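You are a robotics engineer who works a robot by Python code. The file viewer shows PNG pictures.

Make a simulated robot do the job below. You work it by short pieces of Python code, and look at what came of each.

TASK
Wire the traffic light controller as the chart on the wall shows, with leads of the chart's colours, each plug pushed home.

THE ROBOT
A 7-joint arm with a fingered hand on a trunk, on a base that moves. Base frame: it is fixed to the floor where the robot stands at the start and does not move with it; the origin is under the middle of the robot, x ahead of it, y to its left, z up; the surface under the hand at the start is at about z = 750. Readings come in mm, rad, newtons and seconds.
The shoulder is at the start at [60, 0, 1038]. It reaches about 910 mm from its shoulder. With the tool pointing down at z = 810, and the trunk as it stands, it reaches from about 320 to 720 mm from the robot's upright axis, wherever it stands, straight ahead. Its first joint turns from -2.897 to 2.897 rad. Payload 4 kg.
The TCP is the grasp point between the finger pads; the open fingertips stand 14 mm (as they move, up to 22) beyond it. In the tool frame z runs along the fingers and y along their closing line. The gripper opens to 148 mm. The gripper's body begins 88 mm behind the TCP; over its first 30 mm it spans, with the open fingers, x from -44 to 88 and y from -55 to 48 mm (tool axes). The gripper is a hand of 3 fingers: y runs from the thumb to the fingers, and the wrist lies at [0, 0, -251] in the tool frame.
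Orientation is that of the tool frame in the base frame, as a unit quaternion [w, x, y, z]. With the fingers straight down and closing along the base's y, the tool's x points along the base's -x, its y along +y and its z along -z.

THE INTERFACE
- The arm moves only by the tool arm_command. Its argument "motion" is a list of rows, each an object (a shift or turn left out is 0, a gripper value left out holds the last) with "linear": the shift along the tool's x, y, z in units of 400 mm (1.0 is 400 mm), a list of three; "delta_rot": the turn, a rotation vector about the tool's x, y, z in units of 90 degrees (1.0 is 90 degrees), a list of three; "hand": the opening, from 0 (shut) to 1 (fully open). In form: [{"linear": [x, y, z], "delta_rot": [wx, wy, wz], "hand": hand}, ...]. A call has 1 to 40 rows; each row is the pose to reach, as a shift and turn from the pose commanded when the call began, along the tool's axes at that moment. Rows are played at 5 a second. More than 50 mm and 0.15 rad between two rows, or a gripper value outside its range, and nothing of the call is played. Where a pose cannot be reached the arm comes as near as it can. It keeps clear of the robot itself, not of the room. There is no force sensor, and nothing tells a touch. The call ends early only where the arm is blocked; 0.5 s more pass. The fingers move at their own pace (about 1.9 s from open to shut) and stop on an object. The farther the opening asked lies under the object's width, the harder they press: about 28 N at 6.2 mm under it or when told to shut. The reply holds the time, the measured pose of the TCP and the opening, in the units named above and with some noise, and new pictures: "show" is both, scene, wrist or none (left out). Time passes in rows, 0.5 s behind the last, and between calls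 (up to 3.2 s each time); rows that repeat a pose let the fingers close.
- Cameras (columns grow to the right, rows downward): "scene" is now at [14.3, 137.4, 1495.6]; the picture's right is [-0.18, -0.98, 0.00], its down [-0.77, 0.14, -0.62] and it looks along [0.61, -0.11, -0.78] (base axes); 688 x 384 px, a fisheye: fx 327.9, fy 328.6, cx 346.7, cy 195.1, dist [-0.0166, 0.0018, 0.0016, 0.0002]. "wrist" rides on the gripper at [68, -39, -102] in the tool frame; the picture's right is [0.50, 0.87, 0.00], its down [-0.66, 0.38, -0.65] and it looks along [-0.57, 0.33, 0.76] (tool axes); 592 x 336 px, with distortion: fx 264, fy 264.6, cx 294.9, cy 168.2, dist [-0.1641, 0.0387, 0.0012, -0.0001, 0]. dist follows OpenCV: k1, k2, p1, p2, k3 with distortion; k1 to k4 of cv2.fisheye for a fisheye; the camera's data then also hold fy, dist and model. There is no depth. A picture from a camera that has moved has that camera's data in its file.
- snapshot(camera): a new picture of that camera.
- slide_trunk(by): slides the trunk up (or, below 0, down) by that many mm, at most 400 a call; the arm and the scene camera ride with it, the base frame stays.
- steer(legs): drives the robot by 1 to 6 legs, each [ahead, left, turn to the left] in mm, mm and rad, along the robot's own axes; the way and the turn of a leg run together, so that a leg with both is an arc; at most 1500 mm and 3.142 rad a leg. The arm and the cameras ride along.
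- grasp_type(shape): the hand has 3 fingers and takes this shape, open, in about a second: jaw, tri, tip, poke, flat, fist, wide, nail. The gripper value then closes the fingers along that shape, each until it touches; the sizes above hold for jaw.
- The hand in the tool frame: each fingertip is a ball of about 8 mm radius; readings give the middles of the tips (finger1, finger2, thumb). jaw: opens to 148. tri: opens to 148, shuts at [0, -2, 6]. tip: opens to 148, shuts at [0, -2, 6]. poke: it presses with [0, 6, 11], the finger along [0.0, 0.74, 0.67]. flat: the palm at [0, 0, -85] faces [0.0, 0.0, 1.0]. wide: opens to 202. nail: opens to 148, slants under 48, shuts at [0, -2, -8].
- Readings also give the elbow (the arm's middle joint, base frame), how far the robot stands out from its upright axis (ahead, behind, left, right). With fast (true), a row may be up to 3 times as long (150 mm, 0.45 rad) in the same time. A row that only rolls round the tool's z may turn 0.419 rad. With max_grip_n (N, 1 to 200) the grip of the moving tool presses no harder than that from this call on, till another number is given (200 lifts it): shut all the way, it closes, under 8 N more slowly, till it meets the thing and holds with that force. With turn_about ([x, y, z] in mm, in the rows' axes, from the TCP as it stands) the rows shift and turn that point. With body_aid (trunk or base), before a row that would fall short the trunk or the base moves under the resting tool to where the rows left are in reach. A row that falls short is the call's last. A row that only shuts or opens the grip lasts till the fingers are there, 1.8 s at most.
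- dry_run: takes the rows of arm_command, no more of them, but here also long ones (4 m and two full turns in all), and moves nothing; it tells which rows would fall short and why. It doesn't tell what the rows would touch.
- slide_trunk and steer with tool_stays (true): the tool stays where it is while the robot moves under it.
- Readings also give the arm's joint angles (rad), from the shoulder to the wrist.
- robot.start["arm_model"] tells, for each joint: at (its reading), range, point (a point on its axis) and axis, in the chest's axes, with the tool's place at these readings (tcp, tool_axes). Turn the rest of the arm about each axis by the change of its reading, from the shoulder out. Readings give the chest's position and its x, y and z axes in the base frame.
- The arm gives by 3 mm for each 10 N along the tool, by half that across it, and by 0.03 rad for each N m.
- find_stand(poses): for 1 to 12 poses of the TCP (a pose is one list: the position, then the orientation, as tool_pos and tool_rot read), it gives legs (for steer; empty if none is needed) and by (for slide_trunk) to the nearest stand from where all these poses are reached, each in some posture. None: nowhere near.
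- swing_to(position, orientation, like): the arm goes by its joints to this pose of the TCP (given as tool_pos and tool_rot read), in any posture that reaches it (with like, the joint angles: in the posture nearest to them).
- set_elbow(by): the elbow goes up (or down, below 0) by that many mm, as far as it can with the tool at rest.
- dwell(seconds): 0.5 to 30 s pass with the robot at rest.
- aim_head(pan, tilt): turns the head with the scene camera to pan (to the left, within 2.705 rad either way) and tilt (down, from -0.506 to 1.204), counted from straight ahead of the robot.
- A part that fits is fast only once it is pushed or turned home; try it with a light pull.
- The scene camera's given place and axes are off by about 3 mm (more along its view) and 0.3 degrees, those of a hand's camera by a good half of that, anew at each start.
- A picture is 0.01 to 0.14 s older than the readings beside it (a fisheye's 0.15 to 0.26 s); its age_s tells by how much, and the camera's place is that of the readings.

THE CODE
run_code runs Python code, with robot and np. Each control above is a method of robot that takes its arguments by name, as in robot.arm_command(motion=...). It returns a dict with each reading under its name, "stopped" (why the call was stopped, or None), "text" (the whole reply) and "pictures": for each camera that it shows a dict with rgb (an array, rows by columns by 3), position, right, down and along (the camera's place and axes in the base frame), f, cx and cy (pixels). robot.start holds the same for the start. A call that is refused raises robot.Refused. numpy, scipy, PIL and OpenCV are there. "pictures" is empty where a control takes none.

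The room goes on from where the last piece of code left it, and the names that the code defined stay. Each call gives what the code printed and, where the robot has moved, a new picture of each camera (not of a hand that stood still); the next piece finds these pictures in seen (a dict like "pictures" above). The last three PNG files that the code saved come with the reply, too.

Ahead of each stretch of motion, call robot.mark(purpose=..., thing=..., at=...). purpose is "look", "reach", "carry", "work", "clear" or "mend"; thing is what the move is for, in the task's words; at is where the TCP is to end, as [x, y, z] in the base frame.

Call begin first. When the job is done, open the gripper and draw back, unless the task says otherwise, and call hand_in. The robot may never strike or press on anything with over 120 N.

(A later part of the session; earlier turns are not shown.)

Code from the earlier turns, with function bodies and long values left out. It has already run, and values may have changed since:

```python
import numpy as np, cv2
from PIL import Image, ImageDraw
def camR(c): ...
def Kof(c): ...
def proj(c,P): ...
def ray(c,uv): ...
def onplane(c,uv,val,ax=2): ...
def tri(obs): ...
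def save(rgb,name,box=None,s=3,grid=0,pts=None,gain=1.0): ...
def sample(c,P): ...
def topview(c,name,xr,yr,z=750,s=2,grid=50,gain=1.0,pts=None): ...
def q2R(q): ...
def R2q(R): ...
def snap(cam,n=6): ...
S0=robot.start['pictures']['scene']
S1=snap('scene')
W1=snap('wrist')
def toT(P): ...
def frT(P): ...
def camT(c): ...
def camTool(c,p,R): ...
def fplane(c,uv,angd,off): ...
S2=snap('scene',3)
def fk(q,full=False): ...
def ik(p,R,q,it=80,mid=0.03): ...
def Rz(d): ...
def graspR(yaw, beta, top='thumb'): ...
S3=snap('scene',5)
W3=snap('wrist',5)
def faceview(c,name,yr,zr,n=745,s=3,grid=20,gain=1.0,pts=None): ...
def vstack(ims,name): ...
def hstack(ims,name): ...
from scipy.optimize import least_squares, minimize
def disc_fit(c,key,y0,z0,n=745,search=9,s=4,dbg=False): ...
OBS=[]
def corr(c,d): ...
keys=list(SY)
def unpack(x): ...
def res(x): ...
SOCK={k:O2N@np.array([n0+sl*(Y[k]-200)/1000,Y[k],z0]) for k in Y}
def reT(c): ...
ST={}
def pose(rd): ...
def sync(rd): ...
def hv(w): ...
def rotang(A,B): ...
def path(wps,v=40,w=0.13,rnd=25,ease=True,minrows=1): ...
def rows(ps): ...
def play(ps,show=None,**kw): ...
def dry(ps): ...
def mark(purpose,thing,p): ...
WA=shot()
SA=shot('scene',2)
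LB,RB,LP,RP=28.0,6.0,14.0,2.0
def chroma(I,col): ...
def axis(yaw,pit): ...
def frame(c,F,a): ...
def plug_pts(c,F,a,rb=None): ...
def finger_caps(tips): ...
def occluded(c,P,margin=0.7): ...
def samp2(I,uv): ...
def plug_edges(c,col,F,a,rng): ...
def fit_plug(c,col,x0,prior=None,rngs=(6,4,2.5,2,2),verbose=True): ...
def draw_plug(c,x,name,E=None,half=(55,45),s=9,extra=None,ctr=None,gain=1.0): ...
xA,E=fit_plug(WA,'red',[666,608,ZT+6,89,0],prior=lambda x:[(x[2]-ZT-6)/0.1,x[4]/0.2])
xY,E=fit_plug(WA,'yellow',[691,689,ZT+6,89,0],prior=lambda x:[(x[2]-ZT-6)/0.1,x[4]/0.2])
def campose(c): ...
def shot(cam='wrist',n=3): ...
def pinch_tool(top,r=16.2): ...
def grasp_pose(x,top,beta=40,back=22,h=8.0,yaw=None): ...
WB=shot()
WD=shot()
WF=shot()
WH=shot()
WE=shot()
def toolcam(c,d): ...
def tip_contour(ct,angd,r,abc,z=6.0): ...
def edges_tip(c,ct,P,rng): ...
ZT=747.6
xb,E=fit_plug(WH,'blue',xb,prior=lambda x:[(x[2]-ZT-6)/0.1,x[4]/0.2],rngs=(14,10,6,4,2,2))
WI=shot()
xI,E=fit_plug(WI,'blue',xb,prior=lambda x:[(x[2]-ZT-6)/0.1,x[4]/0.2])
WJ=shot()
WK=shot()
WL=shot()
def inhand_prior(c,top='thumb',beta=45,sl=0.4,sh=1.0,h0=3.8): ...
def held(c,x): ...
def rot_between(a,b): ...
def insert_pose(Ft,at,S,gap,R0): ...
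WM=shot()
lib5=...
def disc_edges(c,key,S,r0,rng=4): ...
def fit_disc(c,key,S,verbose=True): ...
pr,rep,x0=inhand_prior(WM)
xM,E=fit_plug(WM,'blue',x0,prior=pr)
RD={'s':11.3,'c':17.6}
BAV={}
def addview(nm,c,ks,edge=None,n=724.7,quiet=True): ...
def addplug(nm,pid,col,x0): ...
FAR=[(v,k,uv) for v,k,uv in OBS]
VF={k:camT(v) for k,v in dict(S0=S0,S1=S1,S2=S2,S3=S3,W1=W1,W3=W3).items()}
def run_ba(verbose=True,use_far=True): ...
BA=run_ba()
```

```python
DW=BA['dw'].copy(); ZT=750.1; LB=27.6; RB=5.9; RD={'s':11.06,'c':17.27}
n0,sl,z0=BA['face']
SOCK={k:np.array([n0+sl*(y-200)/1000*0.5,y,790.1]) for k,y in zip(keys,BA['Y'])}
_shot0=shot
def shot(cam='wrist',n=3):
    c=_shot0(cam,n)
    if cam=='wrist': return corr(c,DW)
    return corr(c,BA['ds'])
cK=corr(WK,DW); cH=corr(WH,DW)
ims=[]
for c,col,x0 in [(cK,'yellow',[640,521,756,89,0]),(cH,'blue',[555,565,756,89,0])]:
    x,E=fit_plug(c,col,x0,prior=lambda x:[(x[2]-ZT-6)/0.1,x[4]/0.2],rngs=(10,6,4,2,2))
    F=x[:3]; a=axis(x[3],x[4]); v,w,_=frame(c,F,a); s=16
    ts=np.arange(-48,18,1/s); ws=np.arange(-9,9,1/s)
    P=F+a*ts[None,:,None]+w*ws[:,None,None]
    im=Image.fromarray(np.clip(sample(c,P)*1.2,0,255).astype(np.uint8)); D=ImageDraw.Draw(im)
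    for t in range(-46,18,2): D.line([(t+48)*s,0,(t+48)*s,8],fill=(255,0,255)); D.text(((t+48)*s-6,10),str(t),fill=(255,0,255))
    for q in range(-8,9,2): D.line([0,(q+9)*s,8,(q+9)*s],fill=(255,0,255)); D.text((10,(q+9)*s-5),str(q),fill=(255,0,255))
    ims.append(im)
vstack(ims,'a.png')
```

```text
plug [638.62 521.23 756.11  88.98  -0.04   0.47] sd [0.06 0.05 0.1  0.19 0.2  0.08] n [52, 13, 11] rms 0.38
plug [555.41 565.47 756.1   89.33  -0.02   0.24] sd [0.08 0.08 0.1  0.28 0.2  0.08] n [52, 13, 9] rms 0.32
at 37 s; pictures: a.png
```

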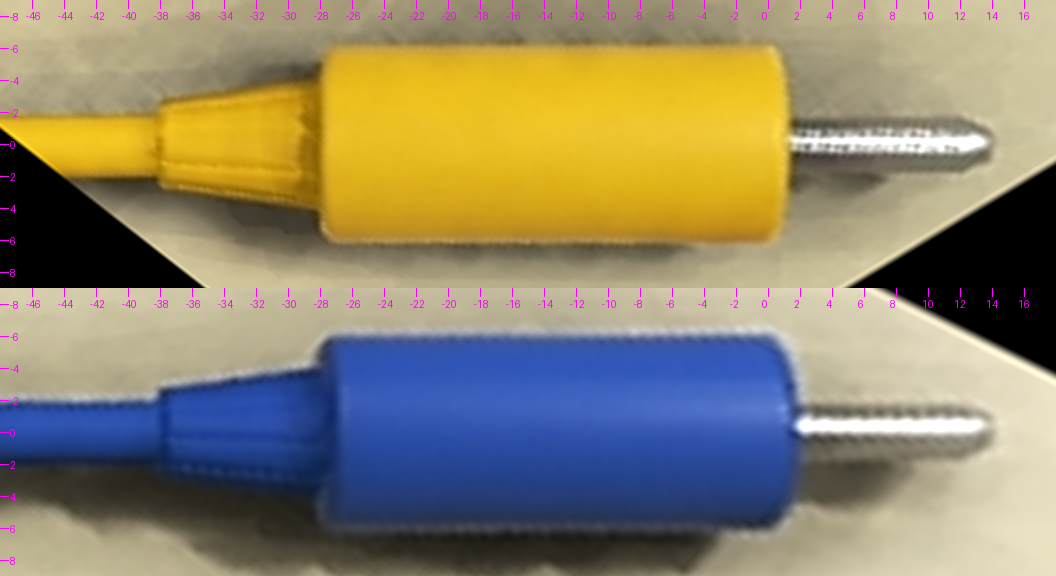

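```python
lib6=r'''
RB=5.97; RP=1.65
def plug_pts(c,F,a,rb=None):
    v,w,D=frame(c,F,a); P=[];Q=[];kind=[];TG=[]
    def side(t,r,dr,k):
        for sg in (1,-1):
            s=r/D; nrm=v*s+w*np.sqrt(1-s*s)*sg; p=F+a*t+nrm*r; P.append(p); Q.append(p+nrm); TG.append(p+a+nrm*dr); kind.append(k)
    def rim(t,r,ths,sg,k):
        for th in np.radians(ths):
            nrm=v*np.cos(th)+w*np.sin(th); p=F+a*t+nrm*r; P.append(p); Q.append(p+a*sg); TG.append(p+np.cross(a,nrm)); kind.append(k)
    for t in np.arange(1.5,LB-1,1.0): side(-t,RB,0,0)
    for t in np.arange(31,37.6,0.8): side(-t,4.2-(t-28)*0.145,0.145,0)
    rim(0,RB,np.arange(-66,67,11),1,1); rim(-LB,RB,np.arange(-55,56,11),-1,2); rim(-37.9,2.7,np.arange(-50,51,25),-1,2)
    for t in np.arange(5,11.6,0.8): side(t,RP,0,3)
    plug_pts.TG=np.array(TG)
    return np.array(P),np.array(Q),np.array(kind)
def finger_caps(tips):
    C=[]
    for j,t in enumerate(tips):
        t=np.asarray(t,float); r=np.hypot(t[0],t[1]); u=np.array([t[0],t[1],0])/r
        dip=np.array([r+2.5,t[2]-20]); b=np.array([38,-92.]); d=dip-b; L=np.linalg.norm(d); d/=L
        aa=(55**2-33**2+L*L)/(2*L); h=np.sqrt(max(0,55**2-aa*aa)); pip=b+aa*d+h*np.array([d[1],-d[0]])
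        f=lambda q:u*q[0]+np.array([0,0,q[1]])
        C+=[(t+u*2.0,f(dip),9.7,j),(f(dip),f(pip),9.5,j),(f(pip),f(b),11.5,j)]
    return C
def occluded(c,P,margin=0.5):
    if 'tips' not in c: return np.zeros(len(P),bool)
    o=np.asarray(c['position']); d=P-o; L=np.linalg.norm(d,axis=1); d=d/L[:,None]; m=np.zeros(len(P),bool)
    for A,B,r,j in finger_caps(c['tips']):
        for s in np.linspace(0,1,12):
            X=c['tp']+c['tR']@(A+(B-A)*s)-o; t=d@X; dist=np.sqrt(np.maximum(X@X-t*t,0))
            m|=(dist<r+margin)&(t<L+(-4 if j==1 else 3))
    return m
def plug_edges(c,col,F,a,rng):
    P,Q,kind=plug_pts(c,F,a); uv=proj(c,P); nq=proj(c,Q)-uv; tg=proj(c,plug_pts.TG)-uv
    nr=np.stack([tg[:,1],-tg[:,0]],1); nr/=np.linalg.norm(nr,axis=1)[:,None]; nr*=np.sign((nr*nq).sum(1))[:,None]
    ts=np.arange(-rng-1,rng+1.01,0.25); G=uv[:,None]+nr[:,None]*ts[None,:,None]
    I=samp2(np.asarray(c['rgb'],np.float32),G); C=chroma(I,col); Lm=I.sum(2)
    ok=~occluded(c,P); E=uv.copy()
    ok&=(uv[:,0]>3)&(uv[:,1]>3)&(uv[:,0]<c['rgb'].shape[1]-4)&(uv[:,1]<c['rgb'].shape[0]-4)
    for j in range(len(P)):
        if kind[j]<2:
            g=C[j,:-8]-C[j,8:]; k=int(g.argmax())
            if g[k]<0.08: ok[j]=False; continue
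            gg=np.linalg.norm(I[j,:-4]-I[j,4:],axis=1); t2=ts[2:-2]; wgt=np.exp(-0.5*((t2-ts[k+4])/1.2)**2)*gg**2
            t=(wgt*t2).sum()/wgt.sum()
        elif kind[j]==2:
            g=(Lm[j,:-4]-Lm[j,4:])/Lm[j].max(); k=int(g.argmax())
            if g[k]<0.06 or C[j,k+2]<0.15 or rng>4: ok[j]=False; continue
            t=ts[k+2]
        else:
            if rng>2.6: ok[j]=False; continue
            g=(Lm[j,4:]-Lm[j,:-4]); g[abs(ts[2:-2])>1.6]=0; k=int(g.argmax())
            if g[k]<20: ok[j]=False; continue
            t=ts[k+2]
        E[j]=uv[j]+nr[j]*t
    return E,nr,ok,kind
def fit_plug(c,col,x0,prior=None,rngs=(6,4,2.5,2,2),verbose=True,tip=None):
    x=np.r_[x0[:5],0.0]
    for rng in rngs:
        E,nr,ok,kind=plug_edges(c,col,x[:3],axis(x[3],x[4]),rng)
        def f(x):
            a=axis(x[3],x[4]); P,_,_=plug_pts(c,x[:3],a); r=((((proj(c,P)-E)*nr).sum(1)+x[5]*(kind<2))/np.where(kind==2,0.6,0.35))[ok]
            r=np.sign(r)*np.sqrt(2*np.log1p(r*r/2))
            return np.r_[r*0.6,x[5]/0.25,prior(x) if prior else [],(proj(c,x[:3]+a*(LP+0.3))[0]-tip)/0.4 if tip is not None else []]
        o=least_squares(f,x,x_scale=[1,1,1,2,2,.3]); x=o.x
    try: sd=np.sqrt(np.diag(np.linalg.inv(o.jac.T@o.jac)))
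    except Exception: sd=np.zeros(6)
    if verbose: print('plug',x,'sd',sd,'n',[int((ok&(kind==k)).sum()) for k in range(4)],'rms',round(float(np.sqrt(np.mean(o.fun**2))),2))
    return x,(E,ok)
def locate(c,ks,verbose=True):
    """shift t such that the sockets appear at SOCK+t in this picture's coordinates"""
    D=[]
    for k in ks:
        r_=fit_disc(c,k,SOCK[k],verbose=False)
        if r_ is None: continue
        E,ok=disc_edges(c,k,r_[0],r_[1],2.5); D.append((k,E[ok]))
    m=-0.5*(c['rp']-c['tp'])
    def f(x):
        r=[]
        for k,E in D:
            S=SOCK[k]+x[:3]; Q=onplane(c,E,S[0],0)[:,1:]
            e=(np.linalg.norm(Q-S[1:],axis=1)-RD['s' if k[0]=='s' else 'c']-x[3])/0.12
            r+=list(0.5*np.sign(e)*np.sqrt(2*np.log1p(e*e/2)))
        return np.r_[r,x[3]/0.06,(x[:3]-m)/[0.9,2.5,0.8]]
    x=np.zeros(4); r0=fit_disc(c,D[0][0],SOCK[D[0][0]],verbose=False); x[:3]=r0[0]-SOCK[D[0][0]]
    o=least_squares(f,x); sd=np.sqrt(np.diag(np.linalg.inv(o.jac.T@o.jac)))
    if verbose: print('sockets shift',o.x,'sd',sd,[(k,len(E)) for k,E in D],'expected',m)
    return o.x[:3]
'''
open('lib6.py','w').write(lib6); exec(lib6)
cM=corr(WM,DW)
tS=locate(cM,['s6','s7'])
pr,rep,x0=inhand_prior(cM,h0=2.5)
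xM,E=fit_plug(cM,'blue',x0,prior=pr); rep(xM)
S=SOCK['s6']+tS; tipP=xM[:3]+axis(xM[3],xM[4])*LP
print('hole - pin tip',S-tipP)
draw_plug(cM,xM,'a.png',E,half=(60,55),s=10,gain=1.3,ctr=(295,125),extra=np.array([S-[d,0,0] for d in range(0,16,2)]))
for c in (WJ,WK,WL):
    c=corr(c,DW); pr,rep,x0=inhand_prior(c,h0=2.5); x,_=fit_plug(c,'blue',x0,prior=pr); rep(x)
```

```text
sockets shift [-0.39 -0.92  0.83  0.03] sd [0.18 0.1  0.21 0.03] [('s6', 48), ('s7', 48)] expected [-0.46 -0.56  0.57]
plug [693.89 182.43 788.68   0.49   3.17   0.15] sd [0.56 0.91 1.56 2.45 4.18 0.17] n [19, 7, 0, 10] rms 0.53
in hand: front 20.7 ahead of pinch, lat -0.5, up -4.4, yaw -1.0, pitch 1.9
hole - pin tip [13.31 -3.93  1.48]
plug [555.68 565.91 756.49  87.73  -0.86  -0.1 ] sd [0.88 0.53 1.53 2.58 4.14 0.18] n [9, 7, 0, 16] rms 0.65
in hand: front 19.6 ahead of pinch, lat -0.6, up -4.7, yaw -1.7, pitch -0.7
plug [553.64 567.3  754.4   88.38  -2.34   0.09] sd [1.04 0.69 1.77 2.69 4.3  0.16] n [24, 6, 0, 13] rms 0.44
in hand: front 22.2 ahead of pinch, lat 0.1, up -1.9, yaw -1.1, pitch -2.2
plug [554.94 567.74 797.56  88.13   0.09   0.13] sd [0.94 0.58 1.62 2.55 4.2  0.16] n [21, 7, 0, 12] rms 0.49
in hand: front 21.0 ahead of pinch, lat -0.2, up -3.3, yaw -1.3, pitch 0.3
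at 37 s; pictures: a.png
```

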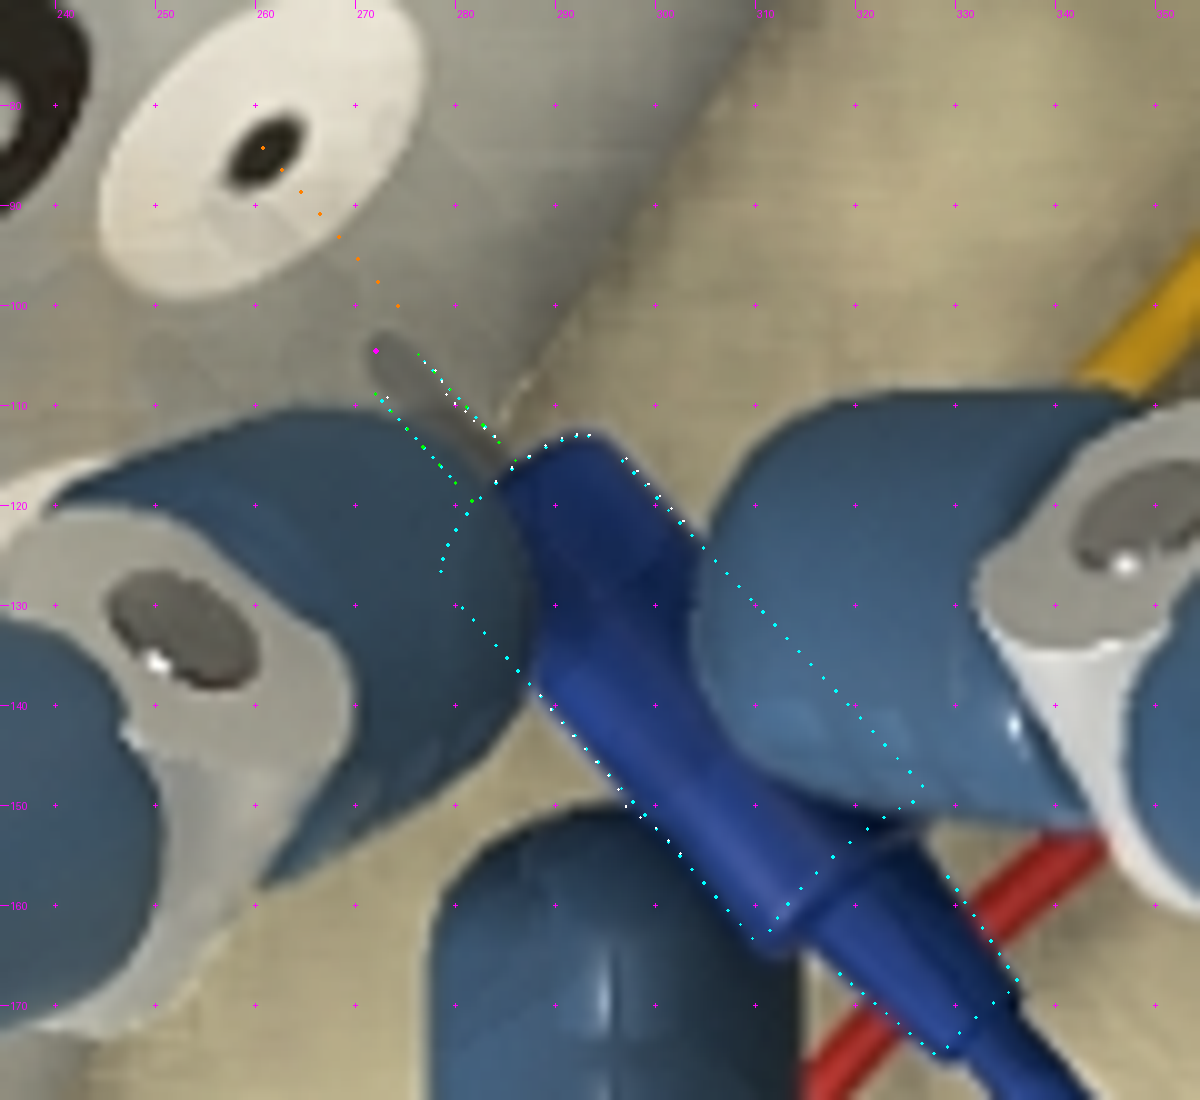

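```python
def anchor(c,col,top='thumb',beta=45,tip=None):
    pr,rep,x0=inhand_prior(c,top,beta,h0=2.5,sl=0.5,sh=2)
    zt=ZT+6-0.5*(c['rp']-c['tp'])[2]
    x,E=fit_plug(c,col,x0,prior=lambda x:pr(x)+[(x[2]-zt)/0.55,x[4]/0.4],tip=tip); rep(x)
    return x,E
def track(c,col,Ft,at,top='thumb',beta=45,tip=None,sp=0.4,sa=1.5,sx=1.0,rngs=(6,4,2.5,2,2)):
    F0=c['tp']+c['tR']@Ft; a0=c['tR']@at; M0=F0-a0*22
    def pr(x):
        a=axis(x[3],x[4]); d=x[:3]-a*22-M0; ax=d@a0
        return np.r_[(d-a0*ax)/sp,ax/sx,np.degrees(np.cross(a0,a))/sa]
    x0=np.r_[F0,np.degrees(np.arctan2(a0[1],a0[0])),np.degrees(np.arcsin(a0[2]))]
    x,E=fit_plug(c,col,x0,prior=pr,tip=tip,rngs=rngs); inhand_prior(c,top,beta)[1](x)
    return x,E
cK=corr(WK,DW); xK,E=anchor(cK,'blue'); i1=draw_plug(cK,xK,None,E,half=(45,50),s=8,gain=1.3,ctr=(300,138))
Ft,at=held(cK,xK)
xM,E=track(cM,'blue',Ft,at,tip=np.array([272.3,103.3])); i2=draw_plug(cM,xM,None,E,half=(45,50),s=8,gain=1.3,ctr=(300,138))
hstack([i1,i2],'a.png')
tipP=xM[:3]+axis(xM[3],xM[4])*LP
print('hole - pin tip',S-tipP)
```

```text
plug [554.3  566.82 755.62  86.94  -0.01   0.06] sd [0.27 0.32 0.44 0.46 0.39 0.15] n [24, 6, 0, 13] rms 0.46
in hand: front 21.6 ahead of pinch, lat -0.0, up -1.6, yaw -2.5, pitch 0.1
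plug [693.31 181.57 789.84  -0.33   2.04  -0.11] sd [0.29 0.26 0.41 0.55 0.83 0.15] n [19, 7, 0, 11] rms 0.75
in hand: front 20.2 ahead of pinch, lat -1.1, up -2.8, yaw -1.9, pitch 0.7
hole - pin tip [13.88 -2.87  0.6 ]
at 37 s; pictures: a.png
```

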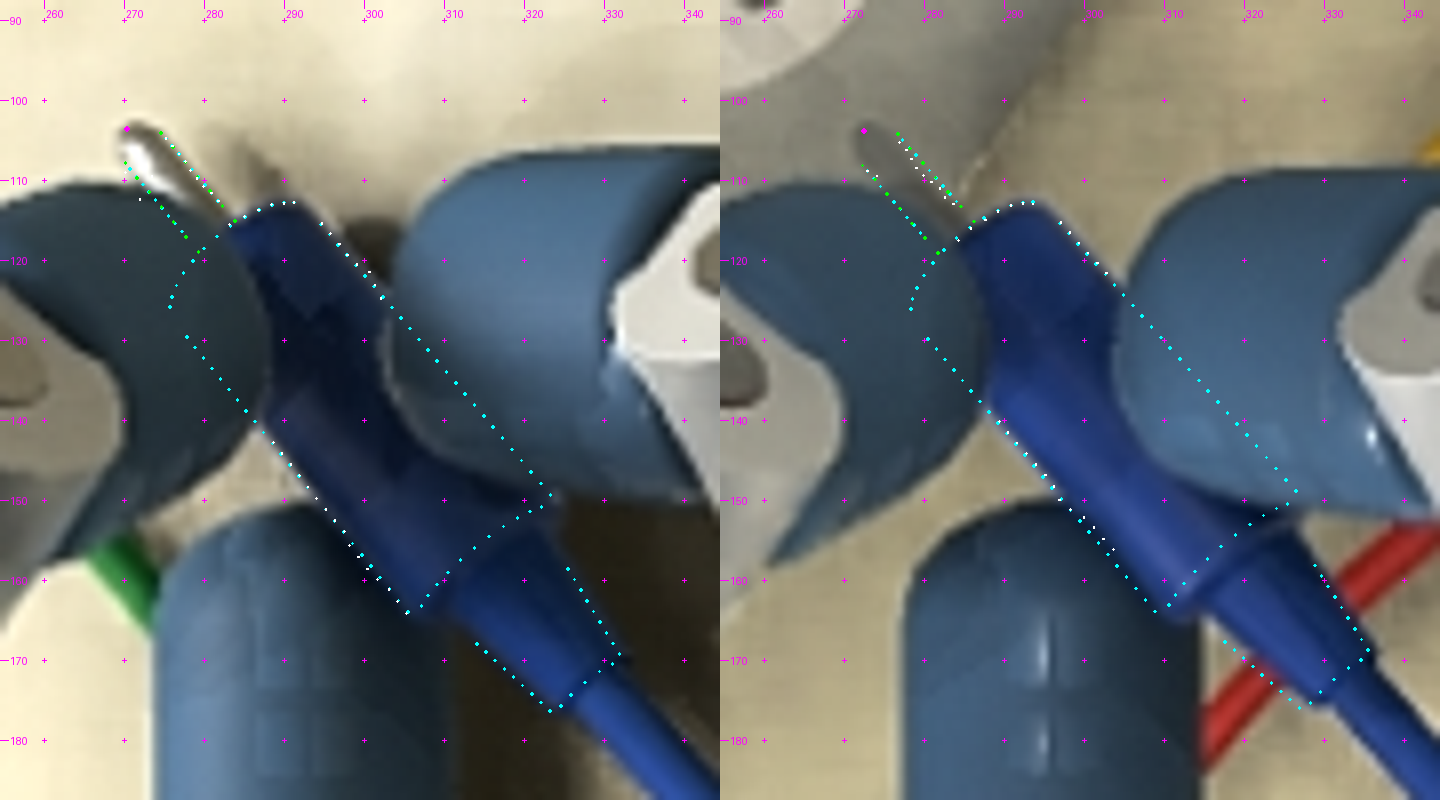

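```python
mark('work','blue lead, plug into socket 6',ST['p']+[28,-3.3,1])
p0=ST['p'].copy(); RI=ST['R']
rd=play(path([(p0+[6,-3.3,1.0],RI,11),(p0+[11.6,-3.3,1.0],RI,11)],v=6,rnd=2))
WN=shot(); tS=locate(WN,['s6','s7']); S=SOCK['s6']+tS
Ft,at=held(cM,xM); xN,E=track(WN,'blue',Ft,at)
print('hole - pin tip',S-(xN[:3]+axis(xN[3],xN[4])*LP))
draw_plug(WN,xN,'a.png',E,half=(50,45),s=12,gain=1.3,ctr=(290,120),extra=np.array([S-[d,0,0] for d in range(0,8,2)]))
```

```text
t=38.9 rows=5 p=[684.1  179.79 800.9 ] err=[-0.36  1.23  0.43] rot=[-0.06 -0.14  0.15] w=11.3 tips=[[11.7, 6.7, 6.1], [-11.3, 6.6, 5.2], [-0.2, -13.1, 6.3]] q=[-0.48, 0.927, -0.745, 2.005, 2.445, 0.67, 0.993]
cam pose - cmd [1.13 1.38 0.48] [-0.03 -0.07  0.38]
sockets shift [ 0.03  0.14 -0.42  0.03] sd [0.2  0.11 0.27 0.03] [('s6', 33), ('s7', 48)] expected [0.75 0.08 0.03]
plug [705.7  179.09 790.18   0.15   2.29  -0.01] sd [0.29 0.34 0.57 0.8  1.26 0.14] n [20, 7, 0, 11] rms 0.29
in hand: front 20.3 ahead of pinch, lat -0.9, up -2.6, yaw -1.3, pitch 1.1
hole - pin tip [ 1.91  0.54 -1.06]
at 39 s; pictures: scene, wrist, a.png
```

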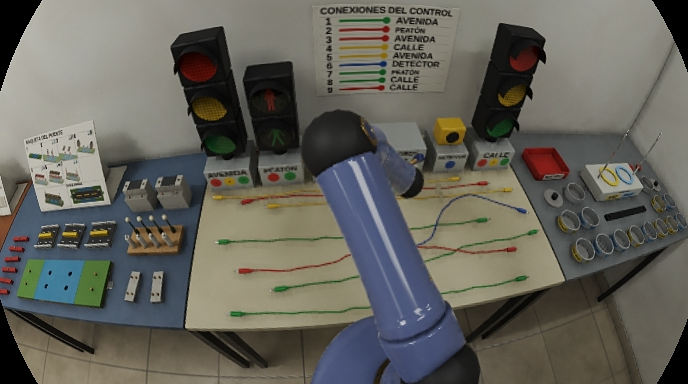

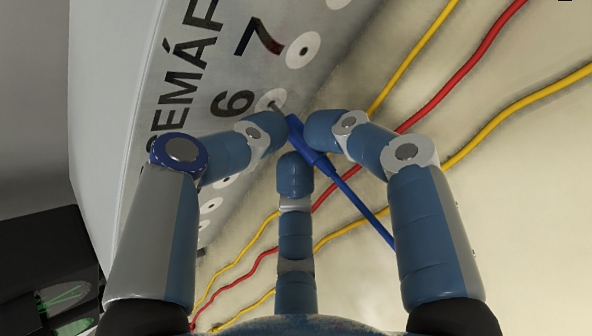

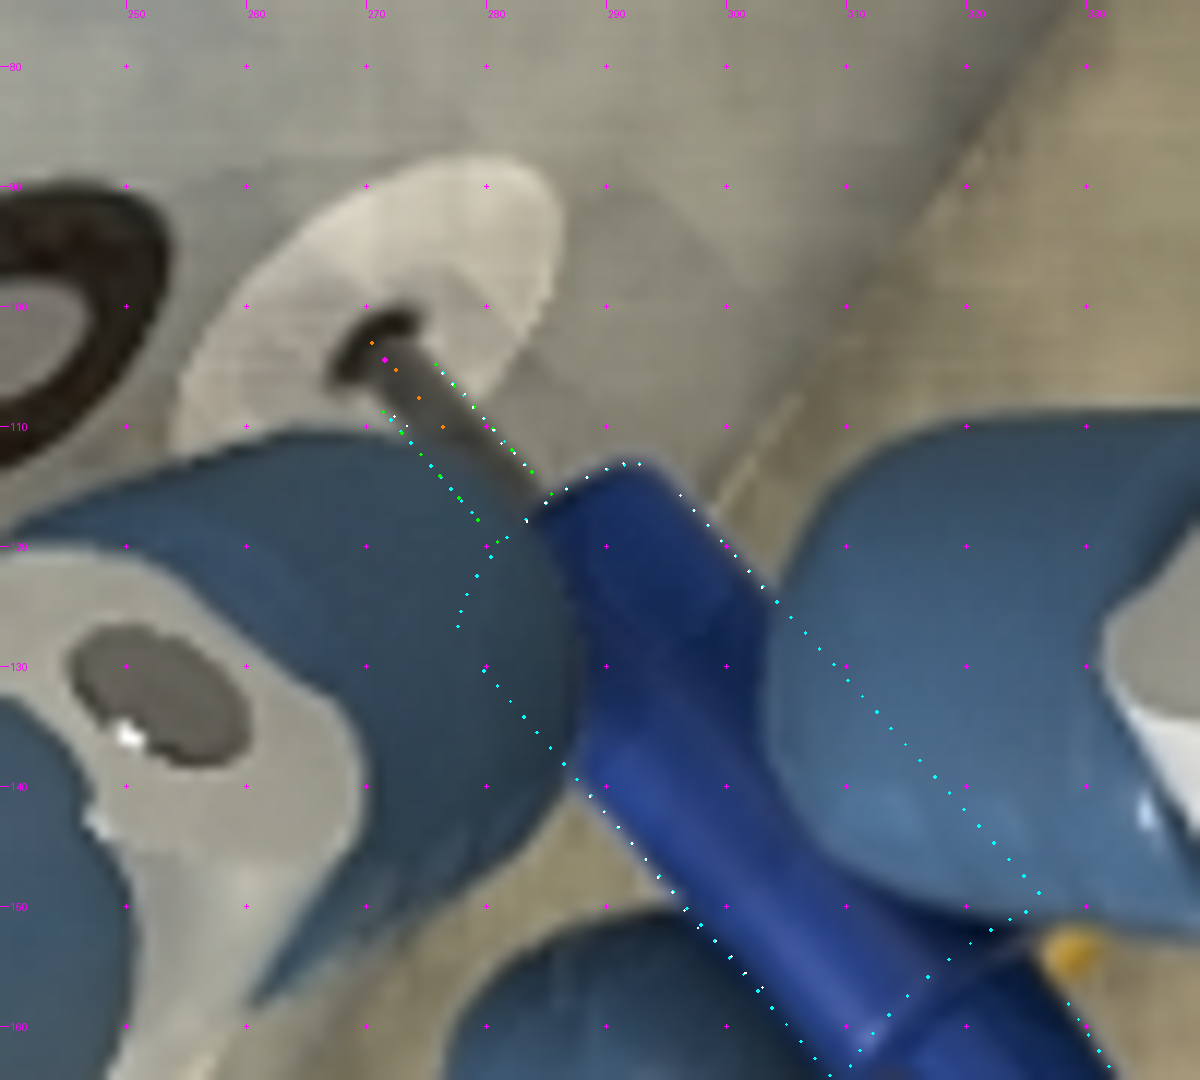

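```python
p0=ST['p'].copy()
rd=play([(p0+[1.5,0.2,-0.6],RI,11),(p0+[4,0.2,-0.6],RI,11),(p0+[6.5,0.2,-0.6],RI,11),(p0+[9,0.2,-0.6],RI,11)])
WO=shot(); tS=locate(WO,['s6','s7']); S=SOCK['s6']+tS
Ft,at=held(WN,xN); xO,E=track(WO,'blue',Ft,at,sx=4,sa=4,sp=1,rngs=(10,6,4,2.5,2))
print('hole - pin tip',S-(xO[:3]+axis(xO[3],xO[4])*LP))
draw_plug(WO,xO,'a.png',E,half=(60,50),s=11,gain=1.3,ctr=(295,130),extra=np.array([S-[d,0,0] for d in range(0,8,2)]))
```

```text
t=40.2 rows=4 p=[693.  180.5 801.3] err=[-0.46  1.73  1.43] rot=[-0.   -0.06  0.18] w=11.2 tips=[[11.2, 6.7, 5.5], [-12.5, 8.6, 6.1], [-0.2, -13.1, 6.3]] q=[-0.468, 0.932, -0.735, 1.976, 2.429, 0.651, 1.011]
cam pose - cmd [-2.16  0.99  1.58] [ 0.08 -0.03  0.25]
sockets shift [-1.6   0.25  0.17  0.01] sd [0.2  0.12 0.31 0.03] [('s6', 25), ('s7', 48)] expected [-0.85 -0.37  0.08]
plug [708.39 178.86 790.35   1.45   3.4   -0.12] sd [0.57 0.78 1.33 1.73 2.96 0.17] n [15, 7, 0, 9] rms 0.4
in hand: front 17.5 ahead of pinch, lat -1.3, up -2.9, yaw 0.1, pitch 2.2
hole - pin tip [-2.39  0.58 -0.91]
at 40 s; pictures: scene, wrist, a.png
```

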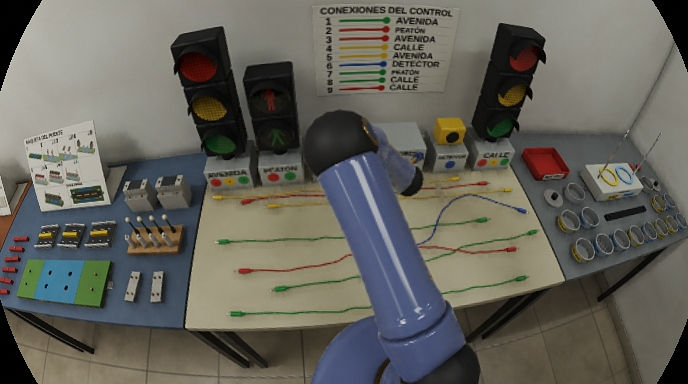

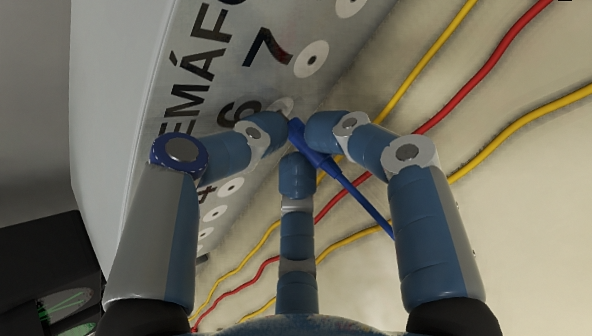

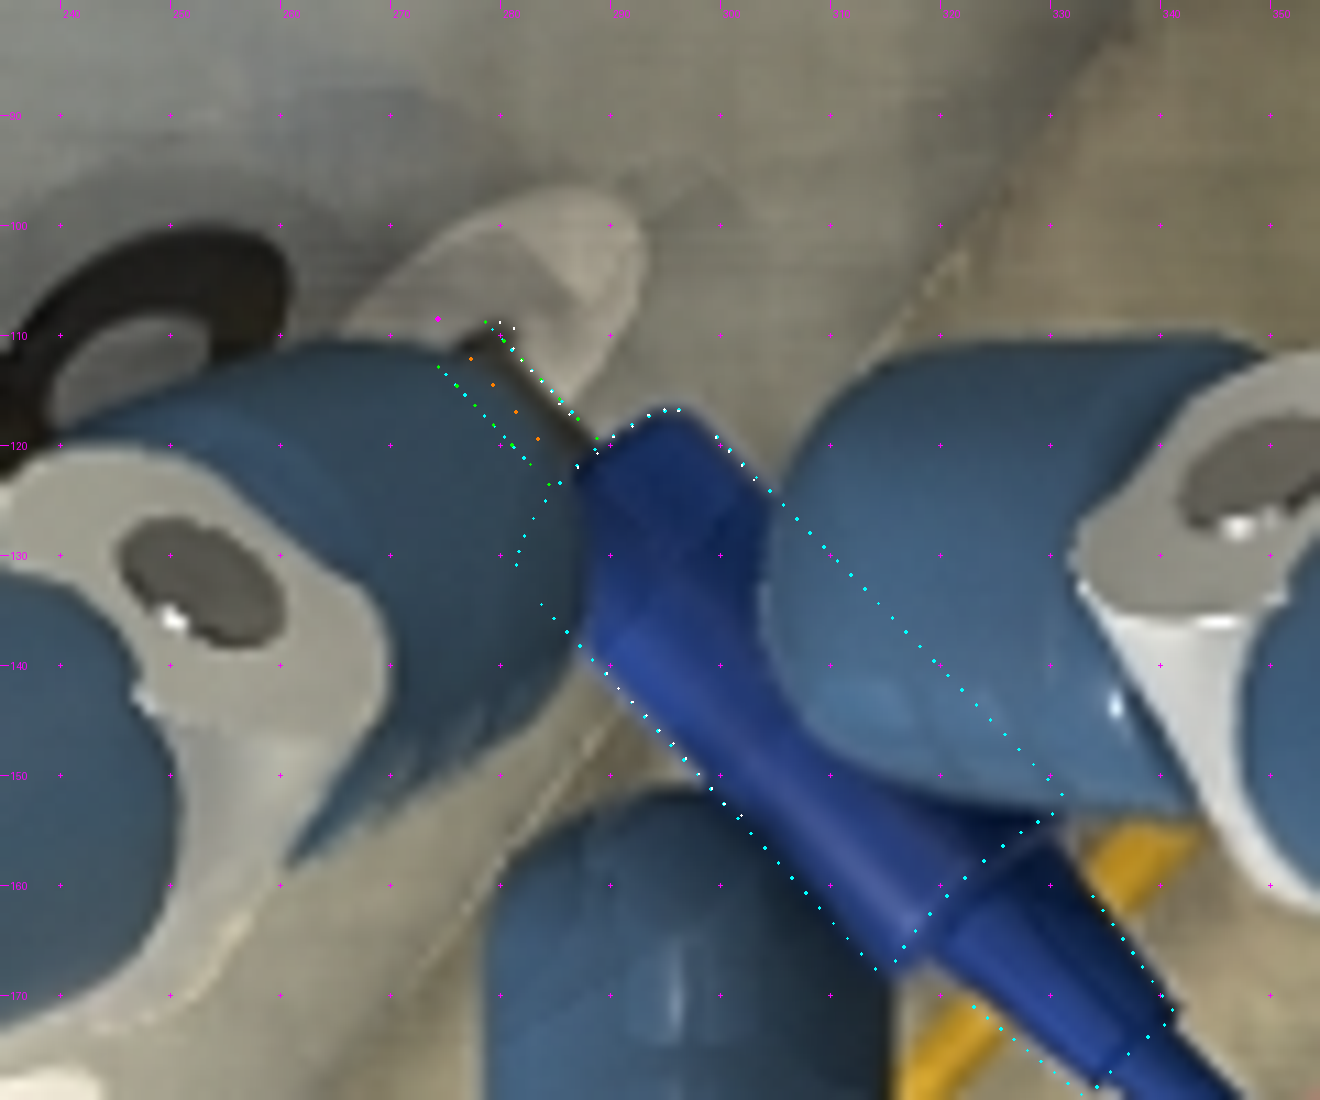

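```python
p0=ST['p'].copy()
rd=play([(p0+[-1,0,-0.5],RI,7),(p0+[-1,0,-0.5],RI,7)],max_grip_n=15)
WP=shot(); tS=locate(WP,['s6','s7']); S=SOCK['s6']+tS
Ft,at=held(WO,xO); xP,E=track(WP,'blue',Ft,at,sx=4,sa=4,sp=1,rngs=(10,6,4,2.5,2))
print('hole - pin tip',S-(xP[:3]+axis(xP[3],xP[4])*LP))
draw_plug(WP,xP,'a.png',E,half=(60,50),s=11,gain=1.3,ctr=(295,130),extra=np.array([S-[d,0,0] for d in range(0,8,2)]))
```

```text
t=41.1 rows=2 p=[692.39 180.7  801.  ] err=[-0.06  1.94  1.63] rot=[-0.06 -0.14  0.15] w=9.8 tips=[[10.6, 1.7, 4.2], [-9.6, 2.5, 4.0], [0.4, -4.7, 1.7]] q=[-0.469, 0.934, -0.735, 1.979, 2.433, 0.654, 1.007]
cam pose - cmd [-1.65  1.26  1.81] [ 0.07 -0.08  0.31]
sockets shift [-1.48  0.25  0.05  0.04] sd [0.17 0.11 0.26 0.03] [('s6', 42), ('s7', 48)] expected [-0.79 -0.34  0.09]
plug [708.9  179.19 790.03   1.46   3.21   0.  ] sd [0.63 0.79 1.38 2.33 2.87 0.25] n [0, 8, 0, 18] rms 0.51
in hand: front 17.1 ahead of pinch, lat -1.3, up -4.2, yaw 0.1, pitch 2.0
hole - pin tip [-2.78  0.24 -0.66]
at 41 s; pictures: scene, wrist, a.png
```

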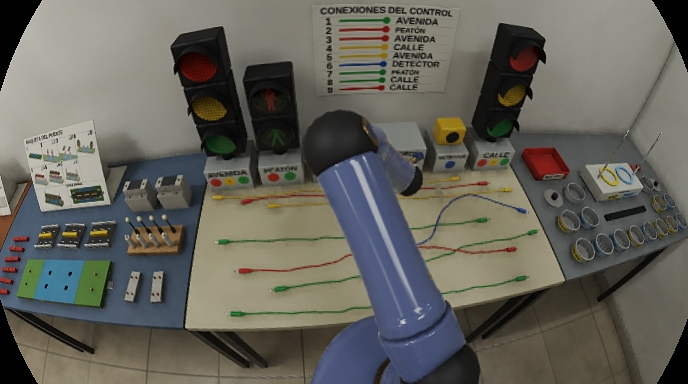

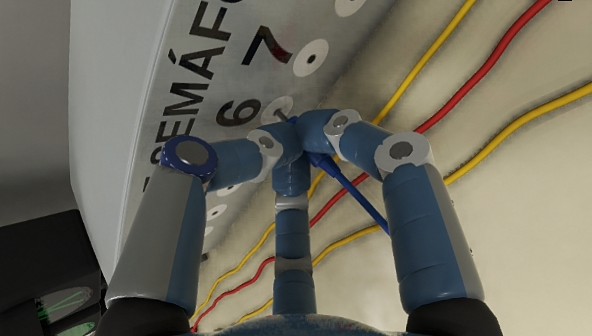

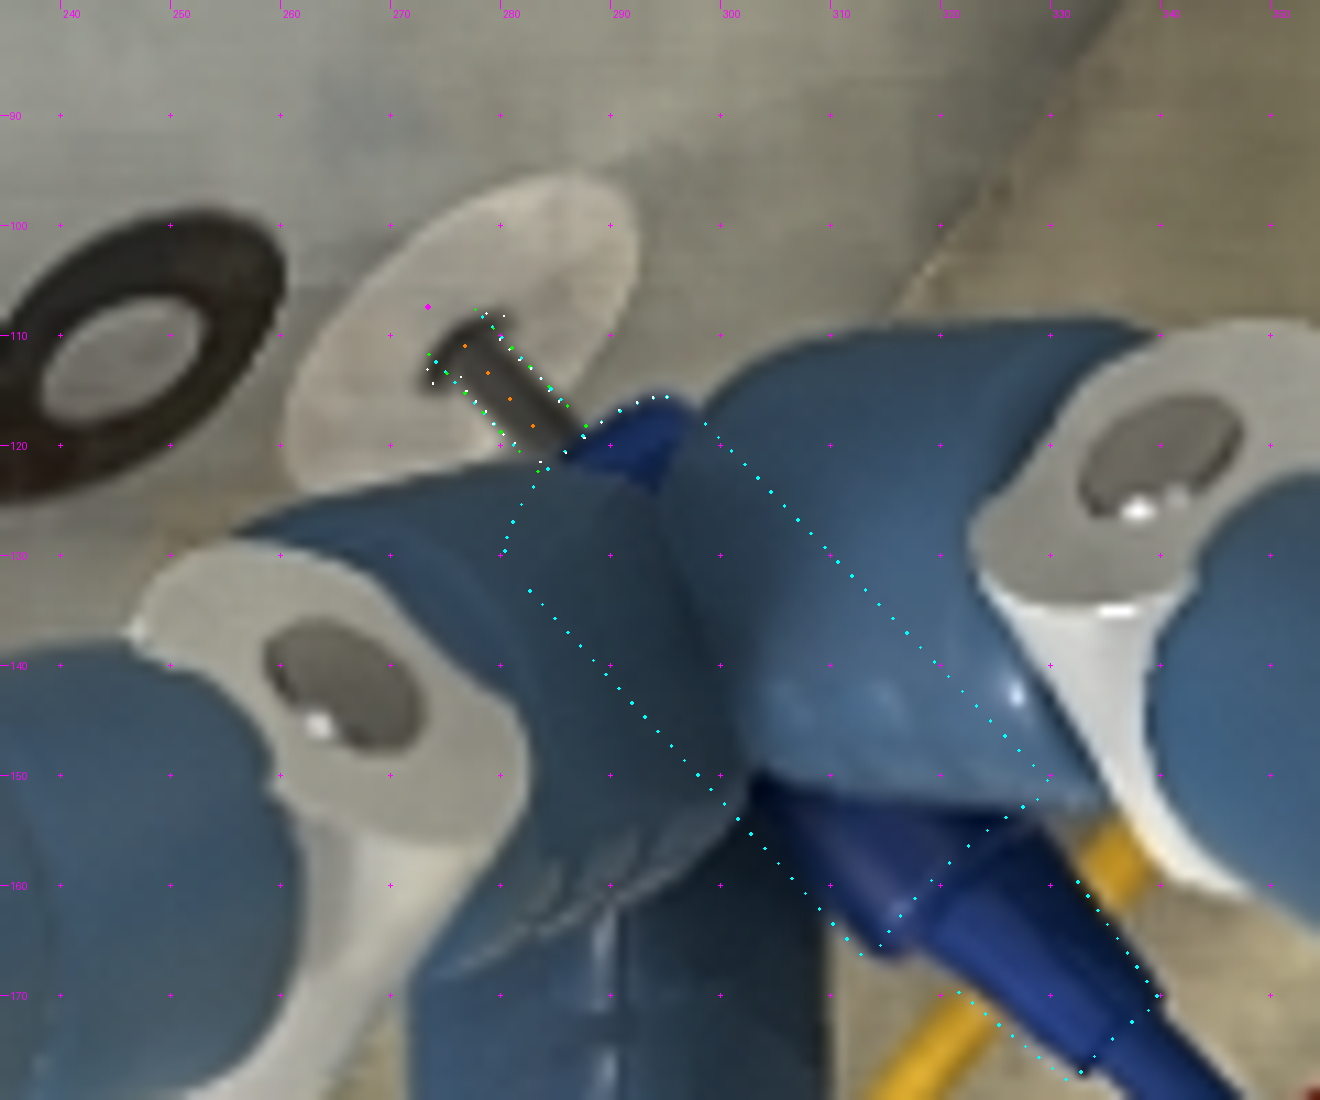

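```python
Sc=np.array([720.6,178.0,789.4]); R2=graspR(0,32,'thumb')
Pp=Sc+[-11.2-23.5,0,-3.0]; p2=Pp-R2@pinch_tool('thumb',15)
print(p2,ST['p'])
ps=[(ST['p'],ST['R'],19)]+path([(p2,R2,19)],v=6,w=0.08)+[(p2,R2,0)]
rd=play(ps,max_grip_n=22)
WQ=shot(); tS=locate(WQ,['s6','s7']); S=SOCK['s6']+tS
def seated(c,col,S,gap0=0):
    x0=np.r_[S-[gap0,0,0],0,0]
    x,E=fit_plug(c,col,x0,prior=lambda x:[(x[1]-S[1])/0.3,(x[2]-S[2])/0.3,x[3]/1.5,x[4]/1.5,(x[0]-x0[0])/5],rngs=(8,6,4,2.5,2))
    print('gap between plug and face',round(S[0]-x[0],2)); return x,E
xQ,E=seated(WQ,'blue',S,11)
draw_plug(WQ,xQ,'a.png',E,half=(60,50),s=11,gain=1.3,ctr=(295,135),extra=np.array([S-[d,0,0] for d in range(0,8,2)]))
```

```text
[684.79 178.   795.94] [692.46 178.76 799.37]
t=44.7 rows=7 p=[683.1  179.32 796.  ] err=[-1.68  1.32  0.06] rot=[-0.3   0.14 -0.05] w=6.2 tips=[[9.2, 4.4, 3.9], [-10.4, 4.8, 3.5], [-0.2, -2.9, 3.0]] q=[-0.548, 1.063, -0.778, 2.087, 2.824, 0.93, 0.815]
cam pose - cmd [-0.15  1.63  0.85] [-0.15  0.24  0.06]
sockets shift [-0.35  0.56  0.05  0.02] sd [0.2  0.1  0.19 0.03] [('s6', 48), ('s7', 48)] expected [0.77 0.15 0.4 ]
plug [708.01 179.18 789.51   1.37   1.03   0.13] sd [0.4  0.21 0.26 1.16 1.38 0.24] n [5, 12, 0, 18] rms 1.0
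gap between plug and face 13.21
at 45 s; pictures: scene, wrist, a.png
```

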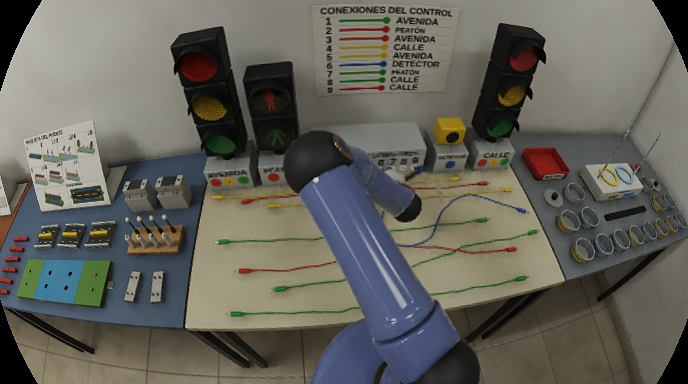

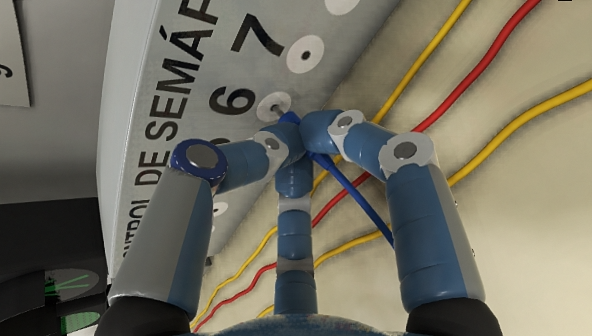

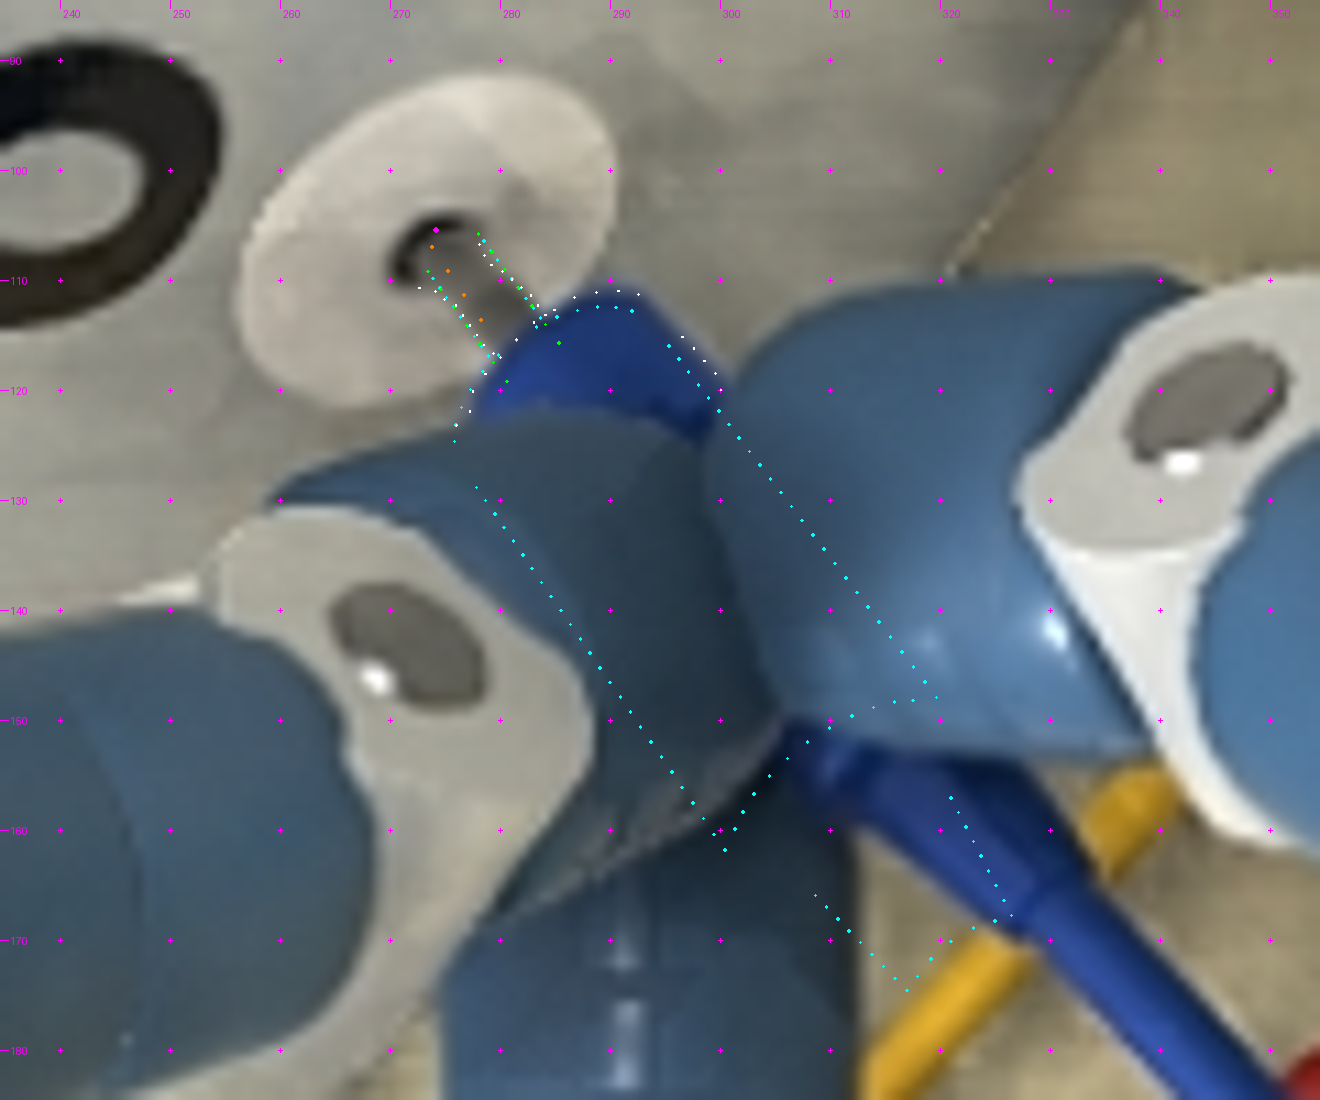

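```python
def pivoted(c,col,S,x0,tip=None,sy=3):
    def pr(x):
        a=axis(x[3],x[4]); X=x[:3]+a*((S[0]-x[0])/a[0])
        return [(X[1]-S[1])/0.6,(X[2]-S[2])/0.6,(x[3]-x0[3])/sy,(x[4]-x0[4])/15]
    x,E=fit_plug(c,col,x0,prior=pr,rngs=(8,6,4,2.5,2),tip=tip); a=axis(x[3],x[4])
    print('pin depth',round(LP-(S[0]-x[0])/a[0],2),'yaw',round(x[3],1),'pitch',round(x[4],1)); return x,E
a0=axis(0,10); xQ,E=pivoted(WQ,'blue',S,np.r_[S-a0*12,0,10],sy=6)
print('tips',WQ['tp']+WQ['tips']@WQ['tR'].T, 'S',S)
a=axis(xQ[3],xQ[4])
for t in WQ['tp']+WQ['tips']@WQ['tR'].T:
    s=(xQ[:3]-t)@a; d=t-(xQ[:3]-a*s); print('behind front',round(s,1),'offset',d,'dist',round(np.linalg.norm(d),1))
draw_plug(WQ,xQ,'a.png',E,half=(60,50),s=11,gain=1.5,ctr=(300,135))
SQ=shot('scene',4); save(SQ['rgb'],'b.png',(370,130,540,260),8,gain=1.4)
```

```text
plug [710.54 179.69 787.8    0.91  11.87   0.05] sd [1.44 0.65 0.87 3.   5.41 0.22] n [7, 13, 0, 18] rms 0.59
pin depth 3.08 yaw 0.9 pitch 11.9
tips [[685.6  170.41 791.02]
 [685.03 190.01 790.84]
 [688.72 179.83 797.64]] S [721.22 180.1  790.15]
behind front 23.9 offset [-1.57 -8.91  8.13] dist 12.2
behind front 24.2 offset [-1.85 10.69  8.01] dist 13.5
behind front 19.3 offset [-2.91  0.44 13.82] dist 14.1
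at 45 s; pictures: a.png, b.png
```

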